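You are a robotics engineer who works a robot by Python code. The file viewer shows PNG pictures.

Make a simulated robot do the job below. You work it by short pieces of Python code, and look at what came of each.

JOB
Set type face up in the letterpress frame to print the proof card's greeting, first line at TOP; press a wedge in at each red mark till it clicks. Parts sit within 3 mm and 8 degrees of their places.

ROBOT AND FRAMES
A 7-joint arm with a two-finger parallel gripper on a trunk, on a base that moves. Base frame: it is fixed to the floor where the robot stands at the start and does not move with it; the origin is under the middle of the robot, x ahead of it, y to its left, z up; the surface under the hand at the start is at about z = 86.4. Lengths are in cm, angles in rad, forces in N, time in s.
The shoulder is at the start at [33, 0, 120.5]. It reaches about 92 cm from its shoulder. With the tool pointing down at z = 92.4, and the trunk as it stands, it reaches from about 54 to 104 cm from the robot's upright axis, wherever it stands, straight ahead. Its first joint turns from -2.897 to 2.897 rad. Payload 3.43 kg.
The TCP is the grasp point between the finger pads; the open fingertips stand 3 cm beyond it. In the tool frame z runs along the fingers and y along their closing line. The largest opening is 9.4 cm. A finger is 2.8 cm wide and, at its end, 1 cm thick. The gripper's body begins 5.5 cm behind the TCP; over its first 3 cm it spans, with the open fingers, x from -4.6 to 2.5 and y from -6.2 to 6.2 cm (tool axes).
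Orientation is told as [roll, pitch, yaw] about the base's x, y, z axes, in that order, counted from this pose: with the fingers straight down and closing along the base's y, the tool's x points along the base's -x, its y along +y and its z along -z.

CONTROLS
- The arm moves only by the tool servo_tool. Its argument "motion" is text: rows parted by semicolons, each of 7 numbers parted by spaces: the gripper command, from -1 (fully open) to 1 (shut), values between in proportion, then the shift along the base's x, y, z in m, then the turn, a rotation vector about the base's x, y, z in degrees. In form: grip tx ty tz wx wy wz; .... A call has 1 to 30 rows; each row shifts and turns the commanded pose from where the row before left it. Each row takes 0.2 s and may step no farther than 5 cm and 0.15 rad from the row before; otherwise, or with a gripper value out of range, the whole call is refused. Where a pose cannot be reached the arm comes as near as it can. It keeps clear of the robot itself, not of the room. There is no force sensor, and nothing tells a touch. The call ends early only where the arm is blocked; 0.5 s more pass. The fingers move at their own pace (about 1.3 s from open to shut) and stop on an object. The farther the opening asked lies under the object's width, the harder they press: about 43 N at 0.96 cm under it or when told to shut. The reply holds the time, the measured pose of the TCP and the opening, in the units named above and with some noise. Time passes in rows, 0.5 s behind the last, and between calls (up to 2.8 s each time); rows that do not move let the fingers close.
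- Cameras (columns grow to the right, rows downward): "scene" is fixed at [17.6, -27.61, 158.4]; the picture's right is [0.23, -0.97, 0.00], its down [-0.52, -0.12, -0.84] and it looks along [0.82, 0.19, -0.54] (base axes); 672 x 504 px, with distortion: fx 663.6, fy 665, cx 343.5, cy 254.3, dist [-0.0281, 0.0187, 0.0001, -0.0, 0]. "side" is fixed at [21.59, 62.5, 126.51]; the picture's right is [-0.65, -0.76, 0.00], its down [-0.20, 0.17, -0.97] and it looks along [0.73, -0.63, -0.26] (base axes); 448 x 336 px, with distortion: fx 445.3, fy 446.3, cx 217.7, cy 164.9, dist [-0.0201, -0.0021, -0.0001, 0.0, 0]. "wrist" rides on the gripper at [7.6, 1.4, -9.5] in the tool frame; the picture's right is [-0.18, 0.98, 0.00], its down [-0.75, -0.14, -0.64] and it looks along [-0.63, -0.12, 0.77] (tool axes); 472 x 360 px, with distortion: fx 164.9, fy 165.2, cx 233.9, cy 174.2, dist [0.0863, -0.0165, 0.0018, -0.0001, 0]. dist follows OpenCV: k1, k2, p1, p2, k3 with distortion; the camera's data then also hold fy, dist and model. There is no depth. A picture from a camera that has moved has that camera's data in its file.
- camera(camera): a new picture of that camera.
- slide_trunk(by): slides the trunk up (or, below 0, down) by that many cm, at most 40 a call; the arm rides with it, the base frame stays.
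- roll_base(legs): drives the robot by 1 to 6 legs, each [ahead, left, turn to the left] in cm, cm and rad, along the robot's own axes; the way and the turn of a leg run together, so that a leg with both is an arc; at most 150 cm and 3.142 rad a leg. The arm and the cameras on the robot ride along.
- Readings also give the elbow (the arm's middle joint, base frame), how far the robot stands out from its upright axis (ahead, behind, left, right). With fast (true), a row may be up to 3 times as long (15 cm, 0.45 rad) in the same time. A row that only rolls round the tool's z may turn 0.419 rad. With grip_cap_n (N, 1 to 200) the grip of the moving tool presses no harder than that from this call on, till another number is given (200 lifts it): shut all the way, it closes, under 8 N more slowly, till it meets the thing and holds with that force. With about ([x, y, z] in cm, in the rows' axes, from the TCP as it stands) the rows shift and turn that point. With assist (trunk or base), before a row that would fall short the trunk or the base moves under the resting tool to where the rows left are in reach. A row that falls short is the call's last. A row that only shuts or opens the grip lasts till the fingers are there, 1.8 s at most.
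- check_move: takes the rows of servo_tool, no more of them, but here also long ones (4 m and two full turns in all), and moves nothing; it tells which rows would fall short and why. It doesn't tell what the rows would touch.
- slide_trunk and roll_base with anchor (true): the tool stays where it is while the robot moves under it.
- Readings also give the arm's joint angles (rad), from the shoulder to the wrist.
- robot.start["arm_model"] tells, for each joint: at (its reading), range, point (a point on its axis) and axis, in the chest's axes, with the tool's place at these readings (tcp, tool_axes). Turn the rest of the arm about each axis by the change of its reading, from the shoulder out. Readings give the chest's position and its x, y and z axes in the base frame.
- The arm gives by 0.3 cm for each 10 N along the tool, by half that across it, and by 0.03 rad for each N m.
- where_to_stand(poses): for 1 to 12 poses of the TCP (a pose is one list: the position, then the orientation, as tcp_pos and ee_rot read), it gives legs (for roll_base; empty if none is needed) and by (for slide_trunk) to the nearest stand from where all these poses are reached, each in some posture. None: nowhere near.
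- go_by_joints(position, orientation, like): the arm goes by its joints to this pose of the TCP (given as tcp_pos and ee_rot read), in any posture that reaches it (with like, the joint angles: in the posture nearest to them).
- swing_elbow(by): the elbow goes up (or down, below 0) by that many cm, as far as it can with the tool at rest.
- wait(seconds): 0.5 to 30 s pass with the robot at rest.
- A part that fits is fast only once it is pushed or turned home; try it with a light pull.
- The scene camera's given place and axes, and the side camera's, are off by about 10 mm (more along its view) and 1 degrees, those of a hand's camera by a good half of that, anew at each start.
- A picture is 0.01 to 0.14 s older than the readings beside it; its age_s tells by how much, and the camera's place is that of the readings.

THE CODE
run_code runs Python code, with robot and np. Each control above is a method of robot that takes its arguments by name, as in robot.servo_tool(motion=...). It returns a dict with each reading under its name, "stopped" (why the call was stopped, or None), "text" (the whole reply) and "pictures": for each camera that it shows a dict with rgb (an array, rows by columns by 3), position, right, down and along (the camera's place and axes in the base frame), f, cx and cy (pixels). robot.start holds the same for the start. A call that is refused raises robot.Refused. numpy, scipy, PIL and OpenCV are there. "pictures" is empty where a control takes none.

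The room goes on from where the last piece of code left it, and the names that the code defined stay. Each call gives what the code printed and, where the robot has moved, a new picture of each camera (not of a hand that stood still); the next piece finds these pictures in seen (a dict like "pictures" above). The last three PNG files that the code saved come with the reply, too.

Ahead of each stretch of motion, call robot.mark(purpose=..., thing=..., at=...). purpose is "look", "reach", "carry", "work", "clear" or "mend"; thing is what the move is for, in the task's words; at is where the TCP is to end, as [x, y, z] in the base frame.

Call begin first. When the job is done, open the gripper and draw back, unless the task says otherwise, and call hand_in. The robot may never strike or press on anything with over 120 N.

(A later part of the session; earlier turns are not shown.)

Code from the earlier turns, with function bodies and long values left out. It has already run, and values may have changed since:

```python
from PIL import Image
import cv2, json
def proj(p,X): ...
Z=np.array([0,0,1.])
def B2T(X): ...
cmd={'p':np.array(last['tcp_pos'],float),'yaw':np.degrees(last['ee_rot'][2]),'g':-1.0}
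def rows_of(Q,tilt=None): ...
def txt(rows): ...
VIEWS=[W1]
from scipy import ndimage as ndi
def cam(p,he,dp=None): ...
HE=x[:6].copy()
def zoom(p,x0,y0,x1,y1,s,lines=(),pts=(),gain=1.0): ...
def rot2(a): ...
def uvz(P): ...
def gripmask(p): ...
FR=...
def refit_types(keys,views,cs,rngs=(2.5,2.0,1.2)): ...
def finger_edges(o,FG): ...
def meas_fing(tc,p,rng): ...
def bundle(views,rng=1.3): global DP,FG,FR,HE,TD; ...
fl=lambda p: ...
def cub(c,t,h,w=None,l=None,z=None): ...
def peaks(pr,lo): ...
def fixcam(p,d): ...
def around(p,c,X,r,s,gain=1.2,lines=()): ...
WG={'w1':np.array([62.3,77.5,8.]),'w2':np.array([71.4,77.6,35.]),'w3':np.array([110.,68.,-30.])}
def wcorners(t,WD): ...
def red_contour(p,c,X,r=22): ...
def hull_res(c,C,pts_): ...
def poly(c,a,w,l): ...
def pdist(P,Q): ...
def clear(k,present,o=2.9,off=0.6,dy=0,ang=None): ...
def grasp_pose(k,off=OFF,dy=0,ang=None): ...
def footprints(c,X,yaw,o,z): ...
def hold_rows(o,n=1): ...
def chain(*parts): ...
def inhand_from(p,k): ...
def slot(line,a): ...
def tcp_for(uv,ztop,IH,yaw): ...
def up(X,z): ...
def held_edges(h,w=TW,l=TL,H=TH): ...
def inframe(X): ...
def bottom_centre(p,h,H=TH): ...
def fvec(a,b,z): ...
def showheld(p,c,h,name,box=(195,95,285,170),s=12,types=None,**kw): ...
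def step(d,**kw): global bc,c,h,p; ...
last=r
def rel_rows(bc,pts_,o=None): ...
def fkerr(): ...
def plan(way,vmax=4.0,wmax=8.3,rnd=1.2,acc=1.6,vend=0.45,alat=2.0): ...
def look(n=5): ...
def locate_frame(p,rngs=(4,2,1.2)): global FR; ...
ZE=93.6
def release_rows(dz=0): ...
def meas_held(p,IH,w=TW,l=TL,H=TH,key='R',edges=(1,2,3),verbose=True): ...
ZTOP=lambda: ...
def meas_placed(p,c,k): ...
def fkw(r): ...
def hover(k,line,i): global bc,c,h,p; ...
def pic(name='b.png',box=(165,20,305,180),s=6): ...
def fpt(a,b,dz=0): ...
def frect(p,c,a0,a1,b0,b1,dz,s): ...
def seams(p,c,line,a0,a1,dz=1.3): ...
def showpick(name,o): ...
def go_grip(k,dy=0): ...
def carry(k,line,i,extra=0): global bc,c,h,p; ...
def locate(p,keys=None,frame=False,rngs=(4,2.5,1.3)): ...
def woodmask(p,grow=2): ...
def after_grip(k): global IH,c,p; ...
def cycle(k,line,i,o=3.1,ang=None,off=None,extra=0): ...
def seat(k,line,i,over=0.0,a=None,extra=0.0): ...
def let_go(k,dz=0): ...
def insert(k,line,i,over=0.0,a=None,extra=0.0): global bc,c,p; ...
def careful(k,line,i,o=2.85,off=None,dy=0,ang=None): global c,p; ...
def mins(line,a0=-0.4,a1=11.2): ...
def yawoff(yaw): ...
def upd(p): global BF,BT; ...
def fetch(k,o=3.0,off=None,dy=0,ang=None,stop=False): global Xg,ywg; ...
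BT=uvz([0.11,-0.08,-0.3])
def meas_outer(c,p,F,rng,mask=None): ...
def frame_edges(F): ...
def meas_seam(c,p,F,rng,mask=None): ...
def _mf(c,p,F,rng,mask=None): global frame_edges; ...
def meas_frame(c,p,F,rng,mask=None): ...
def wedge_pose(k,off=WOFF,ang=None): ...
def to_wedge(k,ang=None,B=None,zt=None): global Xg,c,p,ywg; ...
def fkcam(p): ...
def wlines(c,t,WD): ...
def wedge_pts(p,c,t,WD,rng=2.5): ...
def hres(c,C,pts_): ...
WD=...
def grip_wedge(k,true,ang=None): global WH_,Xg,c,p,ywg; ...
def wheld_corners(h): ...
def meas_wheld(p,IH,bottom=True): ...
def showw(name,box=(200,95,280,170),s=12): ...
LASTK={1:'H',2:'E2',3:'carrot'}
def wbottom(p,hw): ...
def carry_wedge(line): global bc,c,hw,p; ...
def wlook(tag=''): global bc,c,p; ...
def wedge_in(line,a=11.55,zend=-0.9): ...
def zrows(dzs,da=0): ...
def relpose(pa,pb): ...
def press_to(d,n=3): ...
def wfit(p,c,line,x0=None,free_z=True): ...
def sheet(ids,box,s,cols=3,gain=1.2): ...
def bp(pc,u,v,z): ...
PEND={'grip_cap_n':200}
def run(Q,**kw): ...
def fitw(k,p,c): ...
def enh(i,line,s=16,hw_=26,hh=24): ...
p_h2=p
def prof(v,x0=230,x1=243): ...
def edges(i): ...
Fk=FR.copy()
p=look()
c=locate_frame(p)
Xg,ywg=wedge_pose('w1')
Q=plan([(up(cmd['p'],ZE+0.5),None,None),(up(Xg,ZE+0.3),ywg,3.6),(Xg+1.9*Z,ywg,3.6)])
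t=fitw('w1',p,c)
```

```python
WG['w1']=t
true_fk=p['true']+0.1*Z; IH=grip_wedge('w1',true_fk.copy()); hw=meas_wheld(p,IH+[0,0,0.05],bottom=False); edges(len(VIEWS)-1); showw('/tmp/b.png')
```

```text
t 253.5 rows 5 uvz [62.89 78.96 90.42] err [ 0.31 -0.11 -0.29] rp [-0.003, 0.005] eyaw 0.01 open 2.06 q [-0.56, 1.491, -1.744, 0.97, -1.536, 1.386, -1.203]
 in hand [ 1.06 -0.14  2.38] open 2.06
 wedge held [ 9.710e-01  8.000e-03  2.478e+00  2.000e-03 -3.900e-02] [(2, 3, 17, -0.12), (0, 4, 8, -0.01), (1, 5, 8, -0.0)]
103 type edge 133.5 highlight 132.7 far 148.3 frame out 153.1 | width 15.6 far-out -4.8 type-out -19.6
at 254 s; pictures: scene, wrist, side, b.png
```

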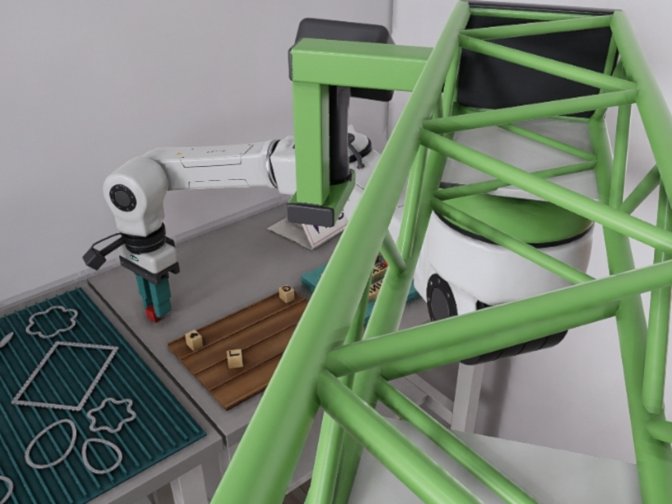

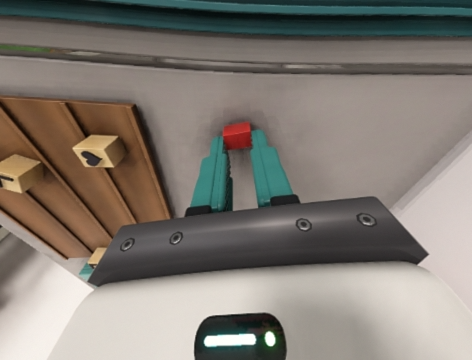

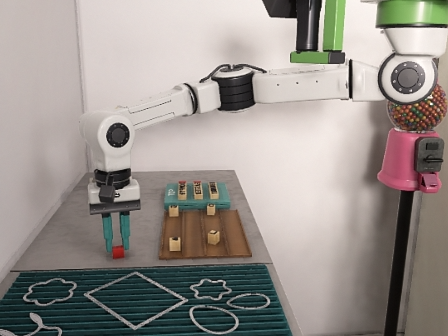

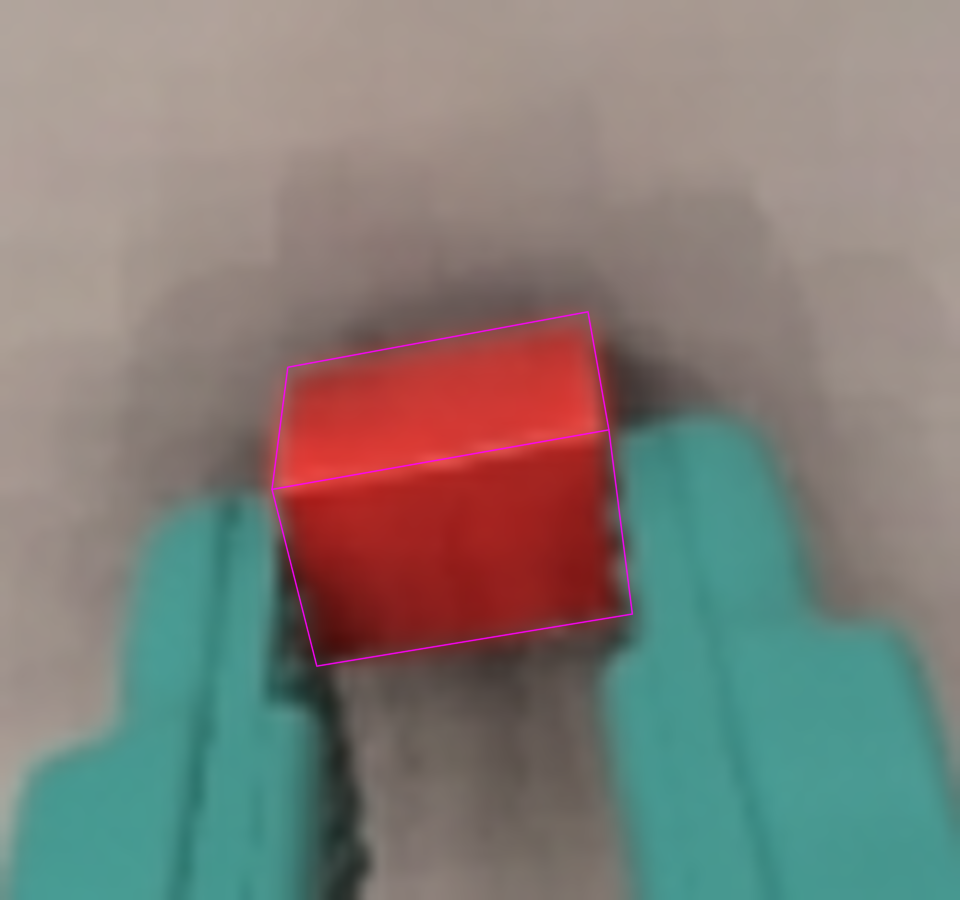

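```python
carry_wedge(3); showw('/tmp/b.png')
```

```text
t 257.6 rows 18 uvz [102.82  58.3   92.62] err [ 0.14 -0.07 -0.32] rp [-0.002, 0.001] eyaw -0.07 open 2.06 q [0.503, 1.59, -1.787, 1.569, -1.548, 1.356, -1.452]
 frame [89.97 62.19  0.56] moved [ 0.03 -0.07  0.01] n 131 med 0.10 edges [13, 14] dz -0.00 true-cmd [ 0.21 -0.17 -0.51] rp [-0.0008  0.0024] yaw to frame -0.06
 wedge held [0.976 0.007 2.464 0.126 0.006] [(2, 3, 17, -0.12), (0, 4, 8, -0.16), (1, 5, 7, -0.13)]
 bottom [11.892  0.1    0.271] last type (array([ 9.87718821e+00, -7.50836993e-03, -1.41393779e-01]), [(1, 13, -0.15), (2, 12, -0.13), (3, 12, -0.13)]) [5.36, 7.17, 8.97]
at 258 s; pictures: scene, wrist, side, b.png
```

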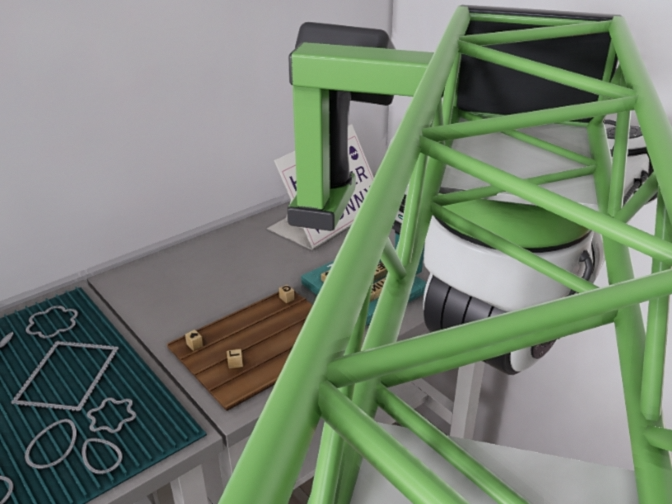

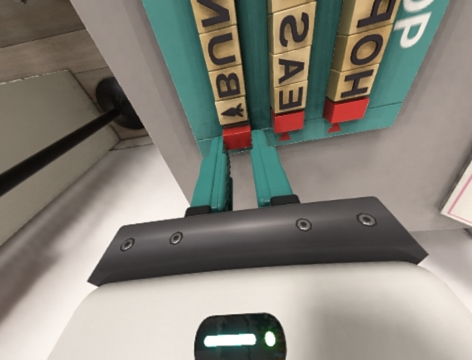

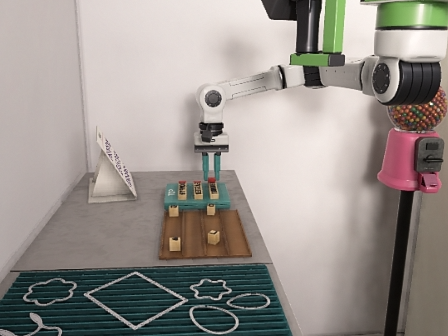

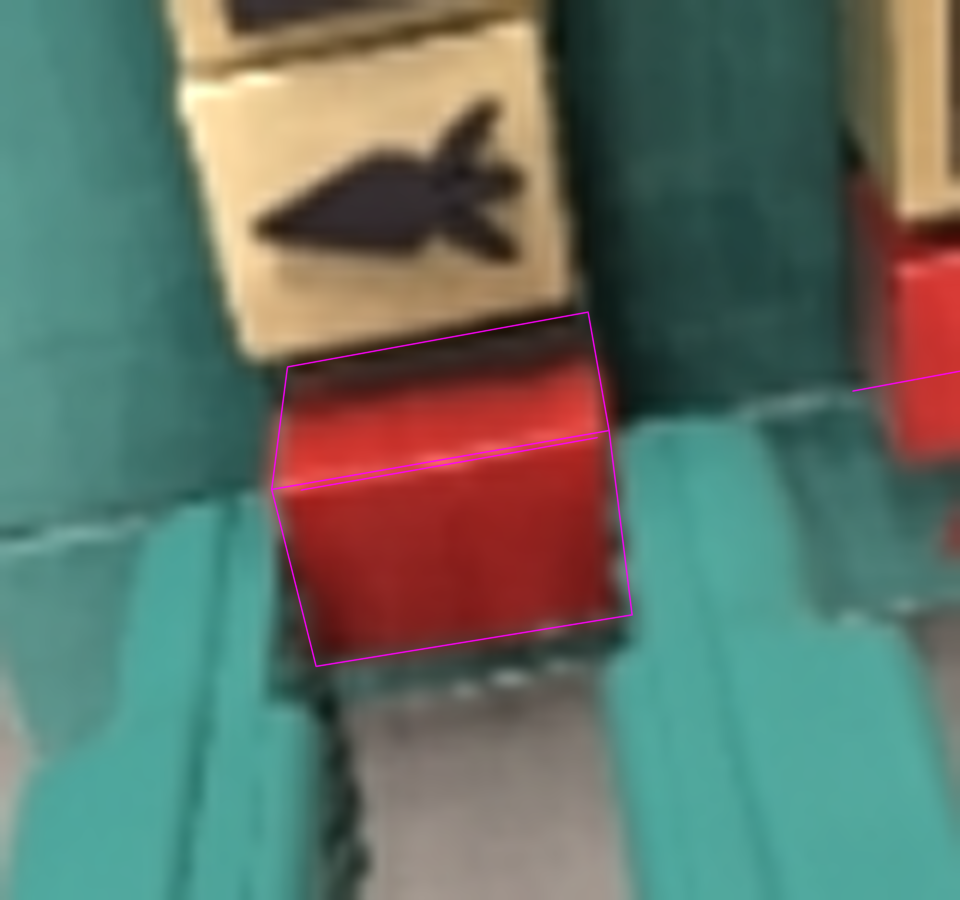

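```python
wedge_in(3,a=11.57,zend=-0.98); wlook(); p_in=p; print(mins(3),meas_placed(p,c,LASTK[3])[0]); edges(len(VIEWS)-1); showw('/tmp/b.png')
```

```text
t 259.2 rows 7 uvz [102.52  58.14  91.64] err [ 0.17 -0.12 -0.05] rp [0.0, 0.003] eyaw -0.19 open 2.06 q [0.503, 1.578, -1.799, 1.574, -1.562, 1.344, -1.442]
 frame [90.06 62.14  0.42] moved [ 0.09 -0.05 -0.14] n 133 med 0.10 edges [13, 14] dz -0.00 true-cmd [ 0.32 -0.22 -0.17] rp [-0.0003  0.0016] yaw to frame -0.05
 wedge held [ 0.979  0.017  2.464 -0.017  0.003] [(2, 3, 17, -0.11), (1, 5, 8, -0.18)]
 wedge bottom in frame [11.599 -4.187 -0.641] fk-cmd [ 0.31 -0.1   0.02]
[5.38, 7.17, 8.98, 10.86] [ 9.88231339 -0.01536387  0.25849103]
105 type edge 130.6 highlight 133.2 far 148.4 frame out 159.0 | width 15.2 far-out -10.6 type-out -28.4
at 259 s; pictures: scene, wrist, side, b.png
```

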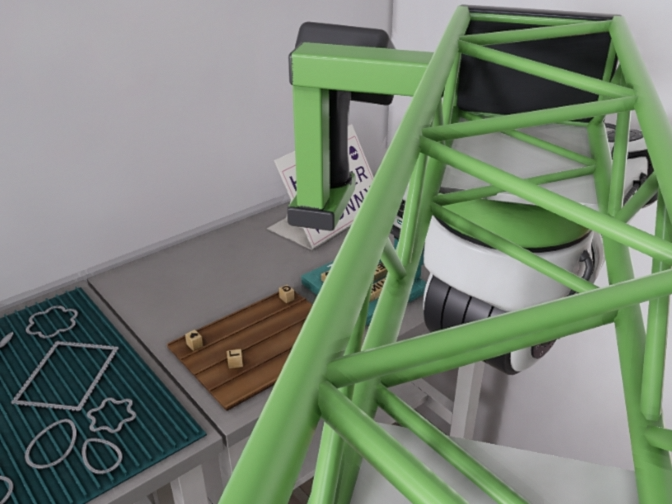

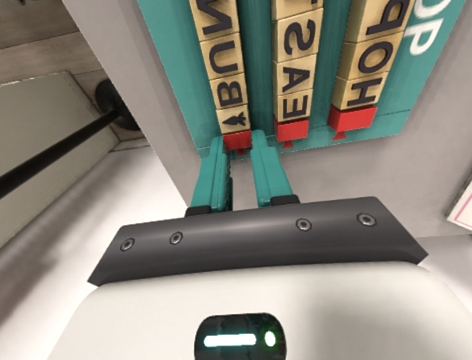

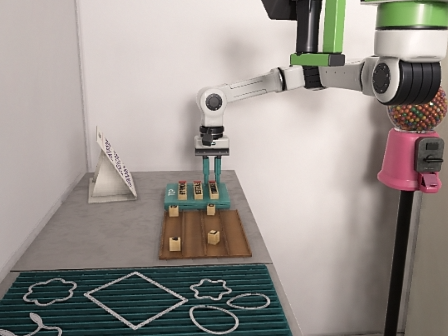

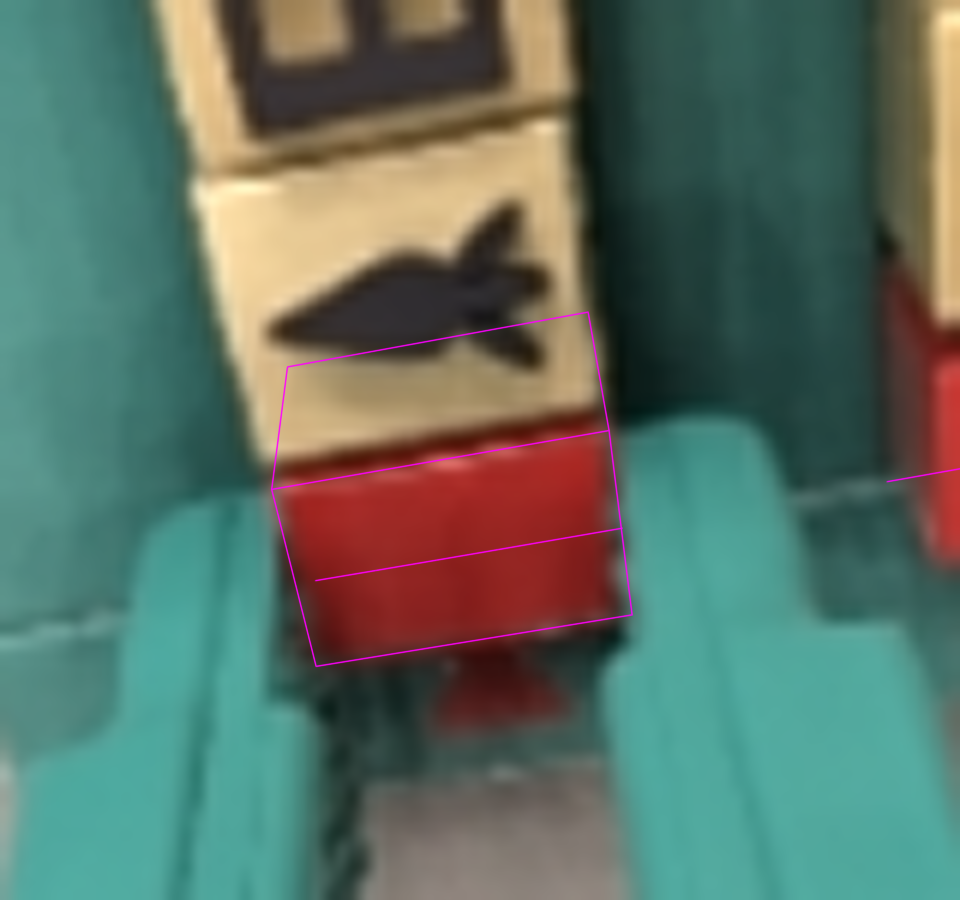

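```python
robot.mark(purpose='work',thing='wedge',at=(np.array(last['tcp_pos'])-0.05*Z).round(1).tolist())
run(zrows([-0.4,-0.95,-1.42,-1.42,-1.42,-1.42]))
wlook(); p_h3=p; relpose(p_in,p); edges(len(VIEWS)-1)
Image.fromarray(sheet([99,len(VIEWS)-2,len(VIEWS)-1],(200,100,280,170),8,3)).save('/tmp/a.png')
```

```text
t 260.5 rows 6 uvz [102.59  58.17  91.53] err [ 0.23 -0.09  1.26] rp [0.004, 0.009] eyaw -0.13 open 2.06 q [0.504, 1.573, -1.798, 1.569, -1.56, 1.339, -1.452]
 frame [90.04 62.26  0.49] moved [-0.02  0.12  0.07] n 135 med 0.10 edges [13, 14] dz 0.00 true-cmd [ 0.34 -0.11  1.11] rp [0.005  0.0094] yaw to frame 0.06
 wedge held [0.919 0.017 2.46  0.025 0.   ] [(2, 3, 17, -0.08), (1, 5, 7, -0.14)]
 wedge bottom in frame [11.602 -4.182 -0.776] fk-cmd [0.33 0.01 1.3 ]
n 15 frame moved against the hand [-0.003 -0.003  0.104] turn (u,v,z) [-0.0039 -0.0061 -0.0019] res 0.07
106 type edge 131.1 highlight 133.9 far 149.0 frame out 159.8 | width 15.1 far-out -10.8 type-out -28.7
at 261 s; pictures: scene, wrist, side, a.png
```

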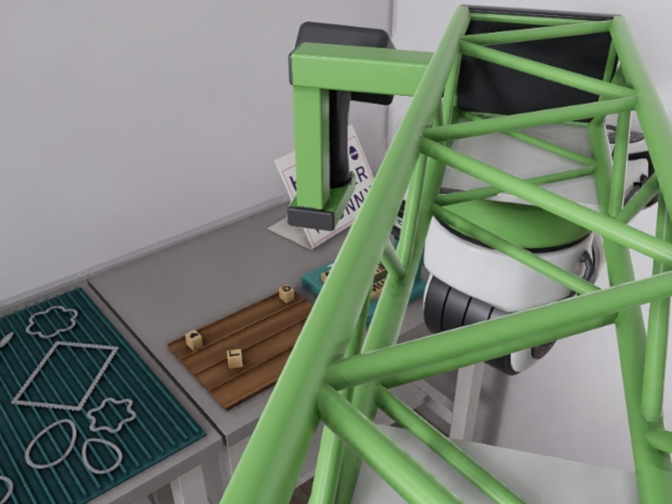

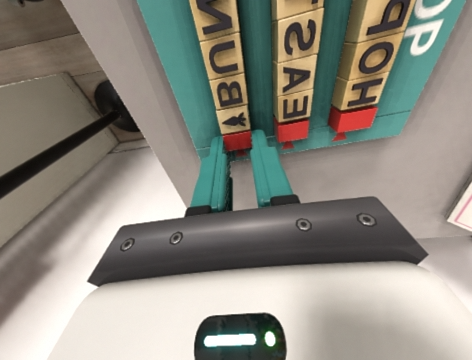

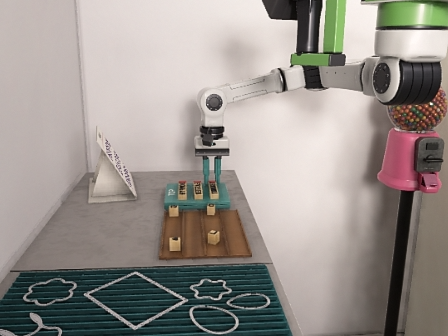

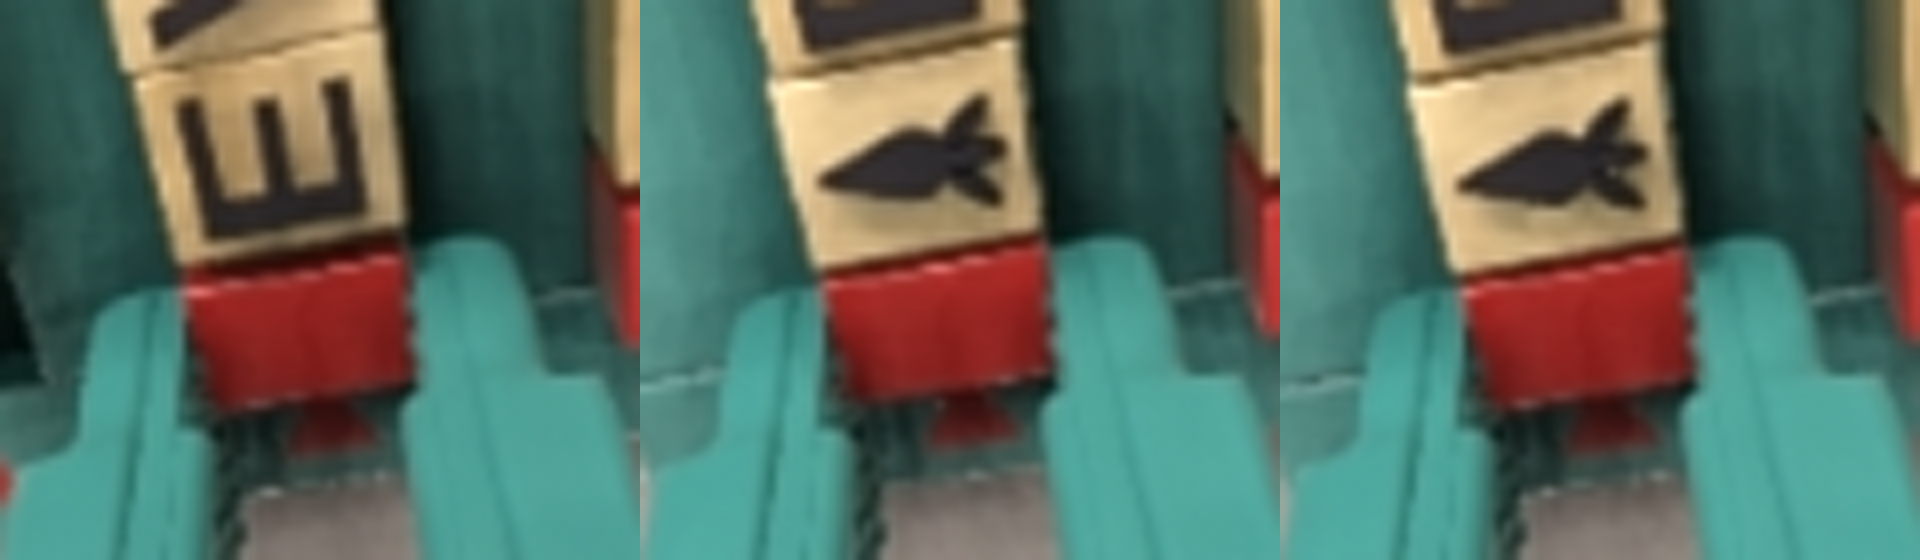

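```python
robot.mark(purpose='work',thing='wedge',at=(np.array(last['tcp_pos'])+0.1*Z).round(1).tolist())
run(zrows([0.6,1.13]))
run(zrows([0.05,0.1,0.15,0.4,0.65]),grip_cap_n=2); PEND['grip_cap_n']=200
Fk=FR.copy(); wlook(); relpose(p_h3,p); FR[:]=Fk; edges(len(VIEWS)-1)
Image.fromarray(sheet([len(VIEWS)-2,len(VIEWS)-1],(200,100,280,170),10,2)).save('/tmp/a.png')
```

```text
t 261.1 rows 2 uvz [102.58  58.17  91.53] err [ 0.22 -0.1   0.13] rp [0.004, 0.007] eyaw -0.13 open 2.06 q [0.506, 1.576, -1.799, 1.574, -1.56, 1.339, -1.447]
t 262.5 rows 5 uvz [102.51  58.13  91.82] err [ 0.16 -0.13 -0.23] rp [0.0, 0.003] eyaw -0.07 open 2.16 q [0.504, 1.581, -1.798, 1.578, -1.559, 1.344, -1.442]
 frame [89.91 62.22  0.33] moved [-0.13 -0.04 -0.16] n 135 med 0.11 edges [13, 14] dz -0.00 true-cmd [ 0.23 -0.25 -0.52] rp [0.0003 0.0031] yaw to frame 0.21
 wedge held [0.94  0.007 2.41  0.008 0.018] [(2, 3, 17, -0.1), (0, 4, 4, -0.43), (1, 5, 8, -0.22)]
 wedge bottom in frame [11.661 -4.275 -0.628] fk-cmd [ 0.22 -0.13 -0.33]
n 14 frame moved against the hand [ 0.027  0.045 -0.261] turn (u,v,z) [ 0.0034  0.0053 -0.0033] res 0.07
107 type edge 129.8 highlight 133.8 far 149.3 frame out 158.6 | width 15.5 far-out -9.3 type-out -28.8
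at 262 s; pictures: scene, wrist, side, a.png
```

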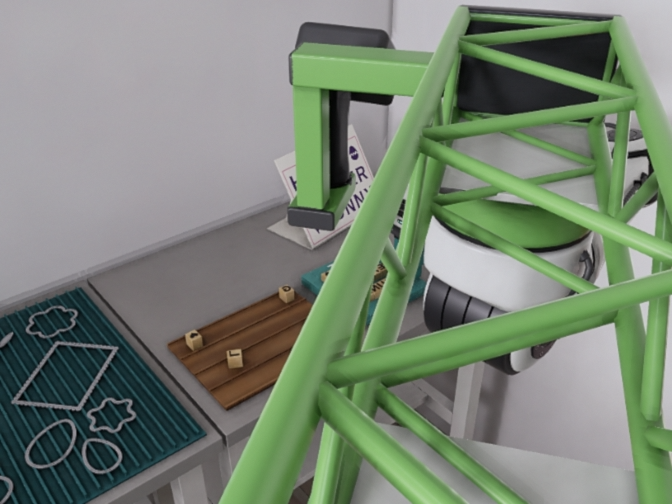

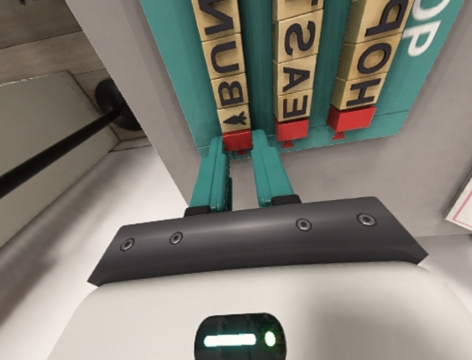

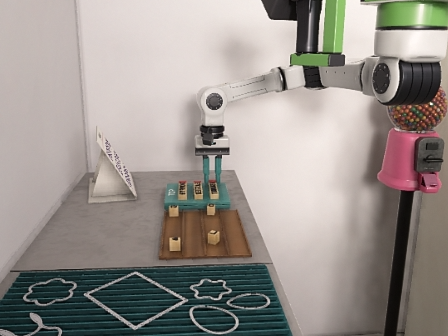

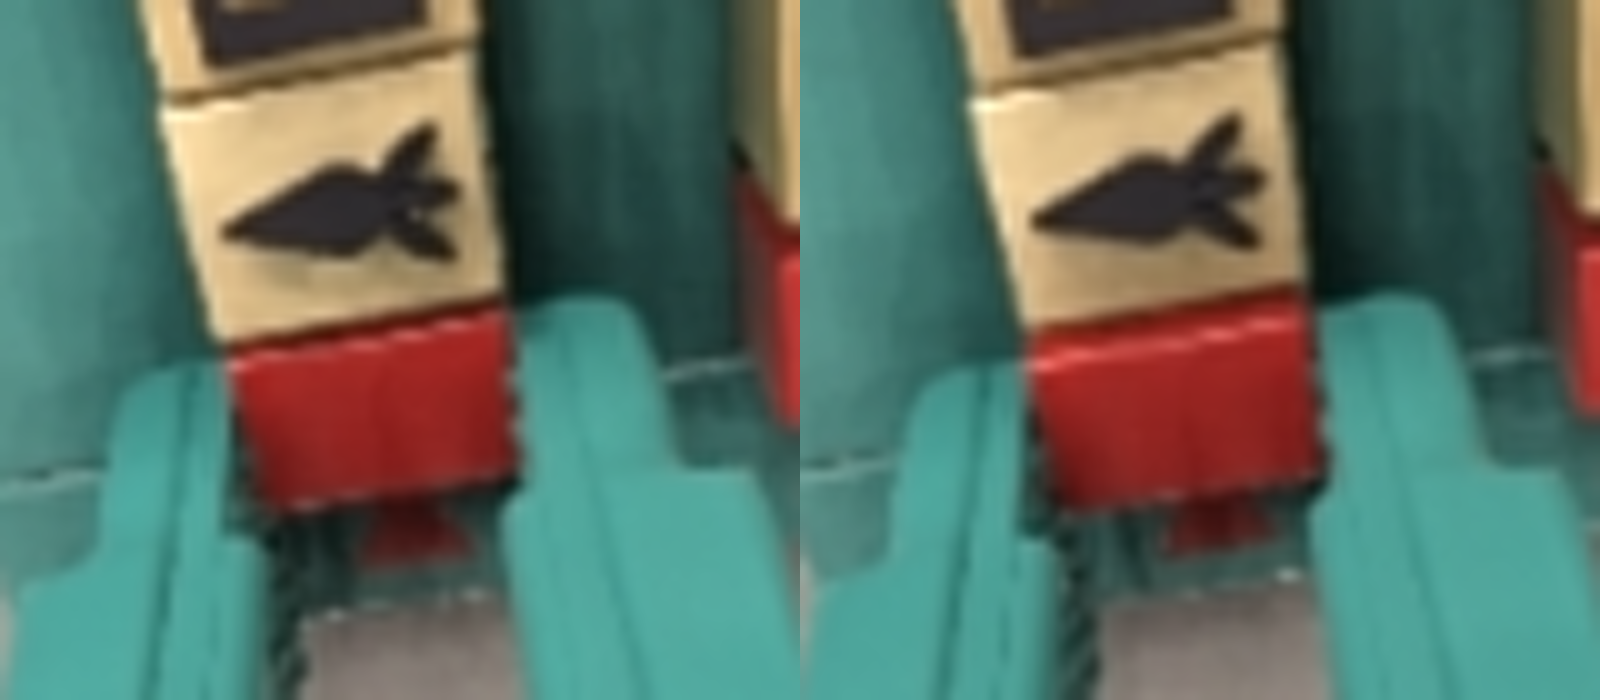

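```python
robot.mark(purpose='mend',thing='wedge',at=(np.array(last['tcp_pos'])-0.3*Z).round(1).tolist())
run(rel_rows(np.zeros(3),[(0.02,0.03,-0.05),(0.03,0.04,-0.3),(0.03,0.04,-0.65),(0.03,0.04,-1.15),(0.03,0.04,-1.7),(0.03,0.04,-1.7),(0.03,0.04,-1.7),(0.03,0.04,-1.7)]))
wlook(); relpose(p_h3,p); p_h4=p; edges(len(VIEWS)-1)
Image.fromarray(sheet([106,107,len(VIEWS)-1],(200,100,280,170),8,3)).save('/tmp/a.png')
```

```text
t 264.1 rows 8 uvz [102.55  58.12  91.57] err [ 0.16 -0.18  1.22] rp [0.003, 0.008] eyaw 0.10 open 2.09 q [0.504, 1.573, -1.801, 1.571, -1.56, 1.337, -1.45]
 frame [90.01 62.21  0.34] moved [-0.03 -0.05 -0.15] n 131 med 0.08 edges [13, 14] dz -0.00 true-cmd [ 0.25 -0.21  1.02] rp [0.0036 0.0086] yaw to frame 0.26
 wedge held [ 0.895  0.018  2.459  0.004 -0.   ] [(2, 3, 17, -0.09), (1, 5, 8, -0.09)]
 wedge bottom in frame [11.583 -4.173 -0.784] fk-cmd [ 0.24 -0.09  1.21]
n 15 frame moved against the hand [0.004 0.002 0.025] turn (u,v,z) [ 0.0016 -0.0008 -0.0037] res 0.07
108 type edge 131.4 highlight 134.2 far 149.3 frame out 160.1 | width 15.1 far-out -10.8 type-out -28.7
at 264 s; pictures: scene, wrist, side, a.png
```

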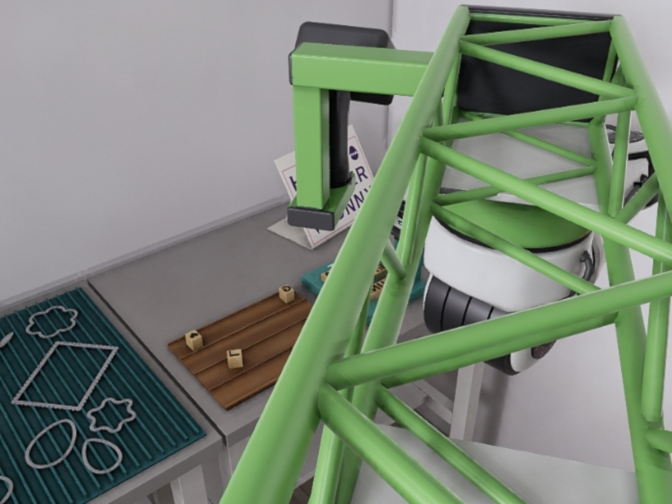

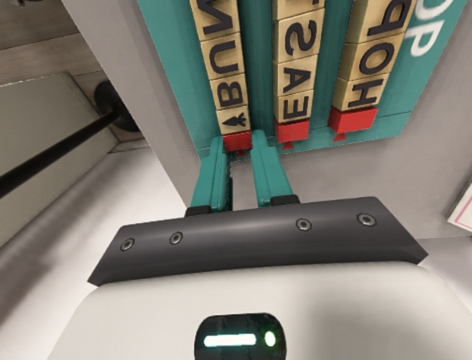

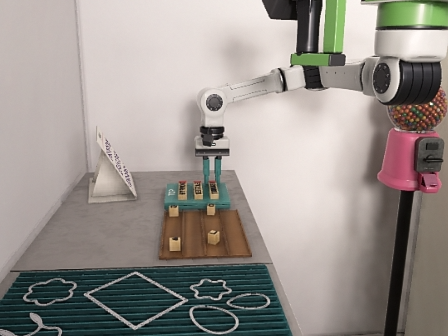

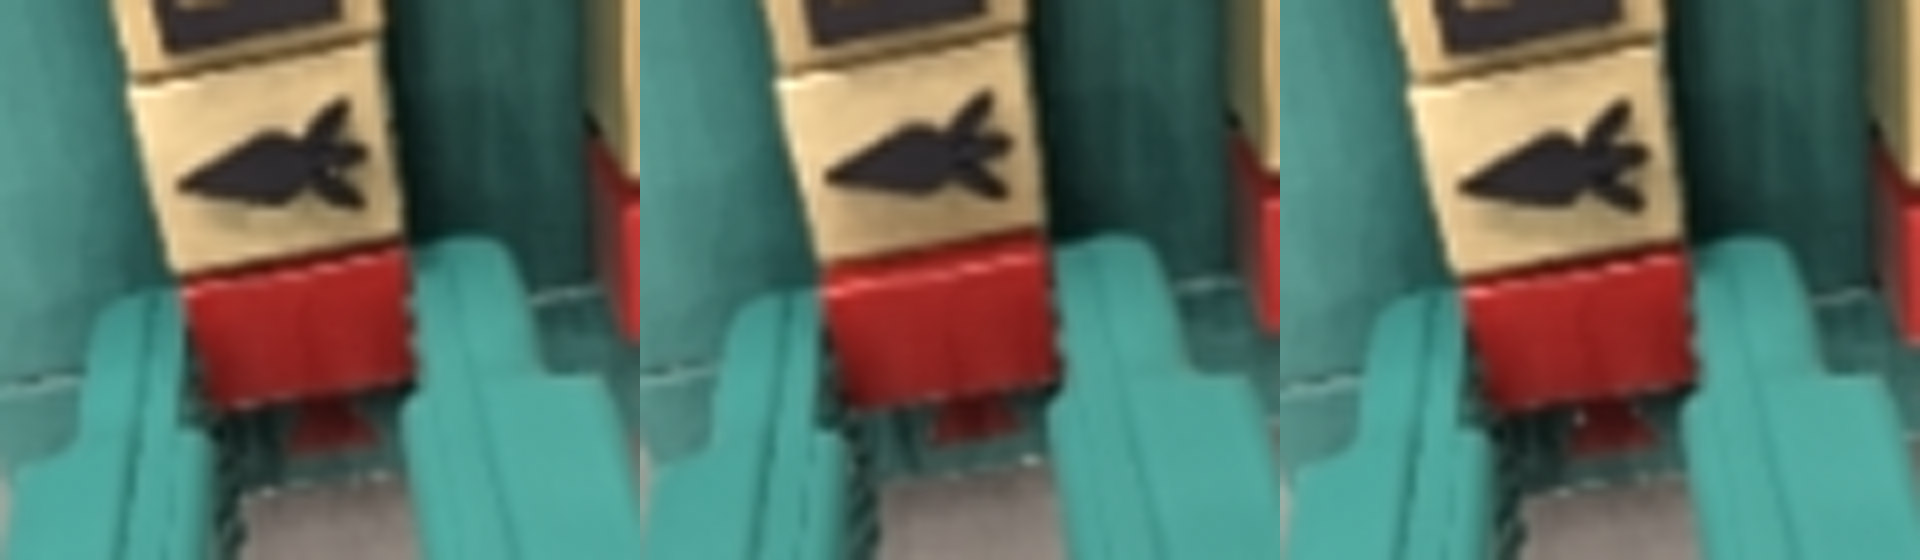

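```python
robot.mark(purpose='work',thing='wedge',at=(np.array(last['tcp_pos'])+0.3*Z).round(1).tolist())
run(zrows([0.6,1.1]))
run(zrows([0.02,0.04,0.06,0.08,0.1,0.25,0.4,0.55,0.7]),grip_cap_n=1); PEND['grip_cap_n']=200
Fk=FR.copy(); wlook(); relpose(p_h4,p); FR[:]=Fk; edges(len(VIEWS)-1)
Image.fromarray(sheet([len(VIEWS)-2,len(VIEWS)-1],(200,100,280,170),10,2)).save('/tmp/a.png')
```

```text
t 264.7 rows 2 uvz [102.53  58.12  91.57] err [ 0.15 -0.18  0.12] rp [0.001, 0.005] eyaw 0.04 open 2.09 q [0.504, 1.576, -1.801, 1.574, -1.56, 1.339, -1.445]
t 266.9 rows 9 uvz [102.46  58.12  91.82] err [ 0.08 -0.18 -0.33] rp [0.004, 0.001] eyaw -0.19 open 2.15 q [0.508, 1.585, -1.798, 1.585, -1.56, 1.339, -1.436]
 frame [90.08 62.15  0.11] moved [ 0.07 -0.06 -0.23] n 138 med 0.11 edges [13, 14] dz -0.00 true-cmd [ 0.22 -0.35 -0.31] rp [0.0058 0.0008] yaw to frame 0.24
 wedge held [ 0.912  0.009  2.403 -0.077  0.015] [(2, 3, 17, -0.11), (0, 4, 4, -0.31), (1, 5, 8, -0.29)]
 wedge bottom in frame [11.541 -4.19  -0.32 ] fk-cmd [ 0.21 -0.23 -0.12]
n 14 frame moved against the hand [ 0.019  0.037 -0.417] turn (u,v,z) [-0.0023  0.0064  0.0003] res 0.14
109 type edge 129.0 highlight 134.1 far 149.7 frame out 157.6 | width 15.6 far-out -7.9 type-out -28.6
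at 267 s; pictures: scene, wrist, side, a.png
```

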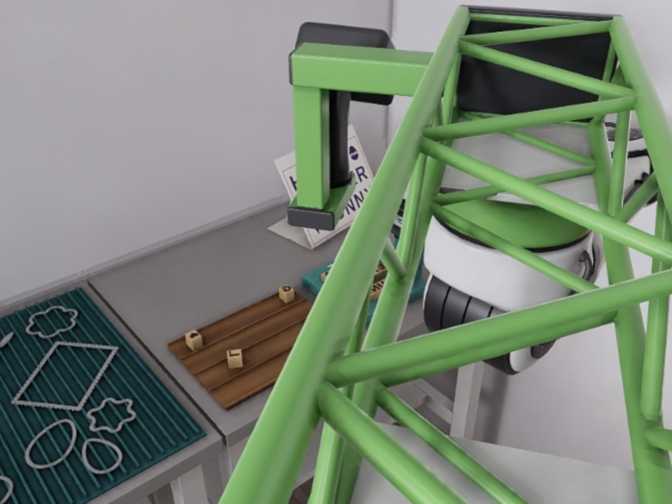

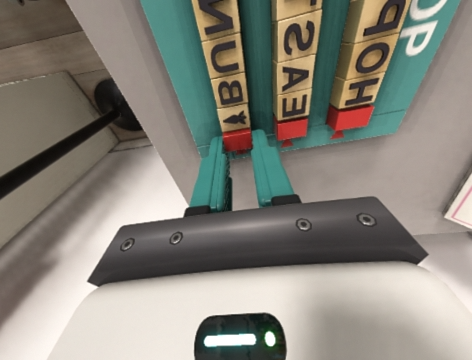

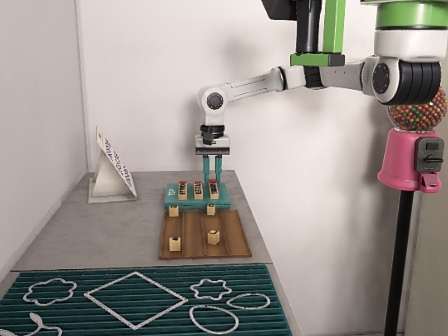

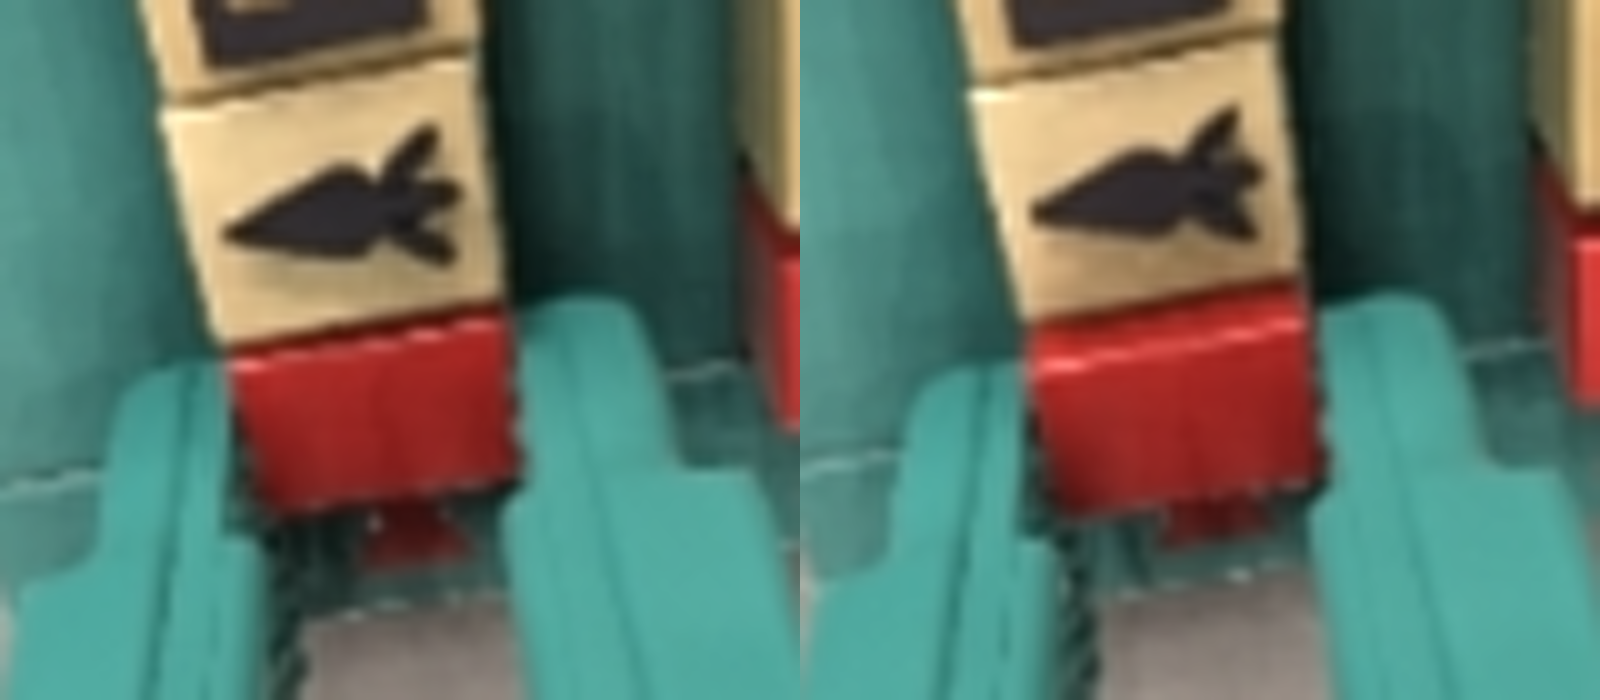

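```python
def rectv(i,a0,a1,b0,b1,dz,s):
    v=VIEWS[i]; F=v['FR']; cc=cam(v,HE,v['dp'])
    aa,bb=np.meshgrid(a0+(np.arange(int((a1-a0)*s))+.5)/s,b1-(np.arange(int((b1-b0)*s))+.5)/s)
    L=np.stack([aa,bb],-1)@rot2(F[2]).T+F[:2]; m=proj(cc,uvz(np.dstack([L,np.full(aa.shape,F[3]+dz)]))).astype(np.float32)
    cp=B2T(cc['position']); cab=rot2(F[2]).T@(cp[:2]-F[:2])
    return cv2.remap(v['avg'],m[...,0],m[...,1],cv2.INTER_CUBIC),np.r_[cab,cp[2]-F[3]-dz]
rows=[]
for line,ids in((1,[86,92,101,105,109]),(2,[97,100,101,105,109])):
    b=(2-line)*FR[6]; r=[]
    for i in ids:
        im,cp=rectv(i,9.2,13.0,b-1.9,b+1.9,1.38,100); im=np.clip(im*1.2,0,255).astype(np.uint8)
        for y in(80,300): cv2.line(im,(0,y),(20,y),(255,255,0),1); cv2.line(im,(360,y),(380,y),(255,255,0),1)
        cv2.putText(im,str(i),(5,20),0,.7,(255,255,255),2); r.append(im); print(line,i,cp.round(2))
    rows.append(np.hstack(r))
Image.fromarray(np.vstack(rows)).save('/tmp/a.png')
```

```text
1 86 [ 5.35  5.1  11.27]
1 92 [ 5.33  4.99 11.61]
1 101 [ 5.24  0.95 11.61]
1 105 [ 5.25 -3.33 11.79]
1 109 [ 5.18 -3.45 12.11]
2 97 [ 5.27  0.85 11.75]
2 100 [ 5.21  0.89 11.69]
2 101 [ 5.24  0.95 11.61]
2 105 [ 5.25 -3.33 11.79]
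2 109 [ 5.18 -3.45 12.11]
at 267 s; pictures: a.png
```

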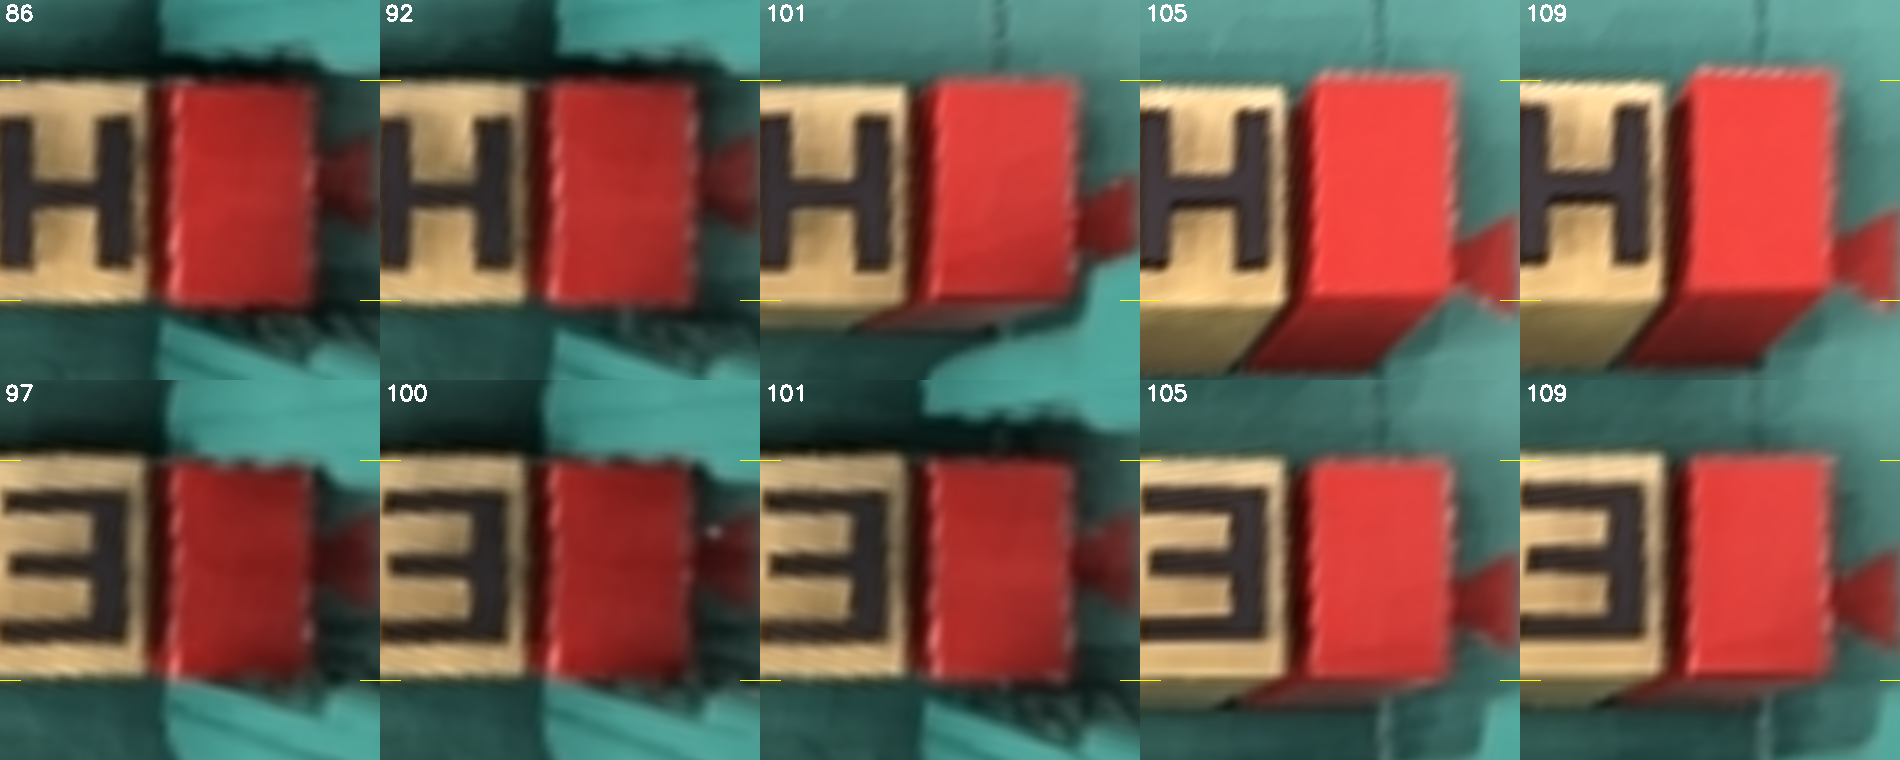

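```python
tiles=[]
cand=[]
for i,v in enumerate(VIEWS[:104]):
    if 'dp' not in v: continue
    cc=cam(v,HE,v['dp']); gm=ndi.binary_dilation(gripmask(v),iterations=2)
    for k in('w1','w2','w3'):
        if (k=='w3' and i>74) or (k=='w2' and i>93): continue
        C=wcorners(WG[k],WD); d=C.mean(0)-cc['position']
        if d@cc['along']<4: continue
        q=proj(cc,C)
        if q[:,0].min()<3 or q[:,0].max()>468 or q[:,1].min()<3 or q[:,1].max()>230 or gm[q[:,1].astype(int),q[:,0].astype(int)].any(): continue
        dt=B2T(d); el=np.degrees(np.arctan2(np.hypot(*dt[:2]),-dt[2])); az=(np.degrees(np.arctan2(dt[1],dt[0]))-WG[k][2]+180)%360-180
        cand.append((i,k,round(np.linalg.norm(d),1),round(el),round(az),q.mean(0).round().astype(int).tolist()))
for x in cand: print(x)
```

```text
(25, 'w2', np.float64(30.3), 65, 71, [36, 209])
(39, 'w2', np.float64(20.7), 51, 20, [421, 132])
(46, 'w2', np.float64(19.5), 49, -7, [356, 160])
(49, 'w2', np.float64(18.3), 38, 75, [132, 130])
(50, 'w2', np.float64(17.2), 42, 73, [117, 133])
(74, 'w3', np.float64(15.5), 24, -9, [236, 128])
(93, 'w2', np.float64(16.2), 23, -7, [238, 125])
(102, 'w1', np.float64(15.8), 23, -6, [240, 124])
at 267 s; pictures: none, as the robot has not moved
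```

```python
cand=[]
for i,v in enumerate(VIEWS[:104]):
    if 'dp' not in v: continue
    cc=cam(v,HE,v['dp'])
    for k in('w1','w2','w3'):
        if (k=='w3' and i>74) or (k=='w2' and i>93): continue
        C=wcorners(WG[k],WD); d=C.mean(0)-cc['position']
        if d@cc['along']<3: continue
        q=proj(cc,C)
        if q[:,0].min()<2 or q[:,0].max()>469 or q[:,1].min()<2 or q[:,1].max()>300: continue
        m=q.mean(0).round().astype(int); px=v['avg'][m[1],m[0]]
        if px[0]<1.8*px[1]: continue
        dt=B2T(d); el=np.degrees(np.arctan2(np.hypot(*dt[:2]),-dt[2])); az=(np.degrees(np.arctan2(dt[1],dt[0]))-WG[k][2]+180)%360-180
        cand.append((i,k,round(float(np.linalg.norm(d)),1),round(el),round(az),m.tolist()))
for x in cand: print(x)
def tile(i,k,WD_,t=None,s=10,r=20):
    v=VIEWS[i]; cc=cam(v,HE,v['dp']); t=WG[k] if t is None else t; m=proj(cc,wcorners(t,WD_)).mean(0).round().astype(int)
    x0=int(np.clip(m[0]-r,0,472-2*r)); y0=int(np.clip(m[1]-r,0,360-2*r)); im=zoom(v,x0,y0,x0+2*r,y0+2*r,s,wlines(cc,t,WD_)).copy(); cv2.putText(im,'%d %s'%(i,k),(5,20),0,.7,(255,255,255),2); return im
sel=sorted([x for x in cand if x[3]>=35],key=lambda x:x[2])[:15]
T=[tile(x[0],x[1],WD,s=9) for x in sel]
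while len(T)%5: T.append(np.zeros_like(T[0]))
Image.fromarray(np.vstack([np.hstack(T[i:i+5]) for i in range(0,len(T),5)])).save('/tmp/a.png')
```

```text
(25, 'w1', 35.4, 69, 120, [91, 248])
(25, 'w2', 30.3, 65, 71, [36, 209])
(30, 'w3', 23.1, 50, 47, [298, 193])
(39, 'w2', 20.7, 51, 20, [421, 132])
(46, 'w2', 19.5, 49, -7, [356, 160])
(47, 'w3', 25.6, 55, 56, [332, 198])
(49, 'w1', 23.3, 52, 135, [165, 199])
(49, 'w2', 18.3, 38, 75, [132, 130])
(50, 'w1', 22.3, 55, 134, [157, 206])
(50, 'w2', 17.2, 42, 73, [117, 133])
(51, 'w3', 24.4, 53, 59, [333, 189])
(74, 'w3', 15.5, 24, -9, [236, 128])
(93, 'w2', 16.2, 23, -7, [238, 125])
(102, 'w1', 15.8, 23, -6, [240, 124])
(103, 'w1', 14.2, 26, -9, [236, 135])
at 267 s; pictures: a.png
```

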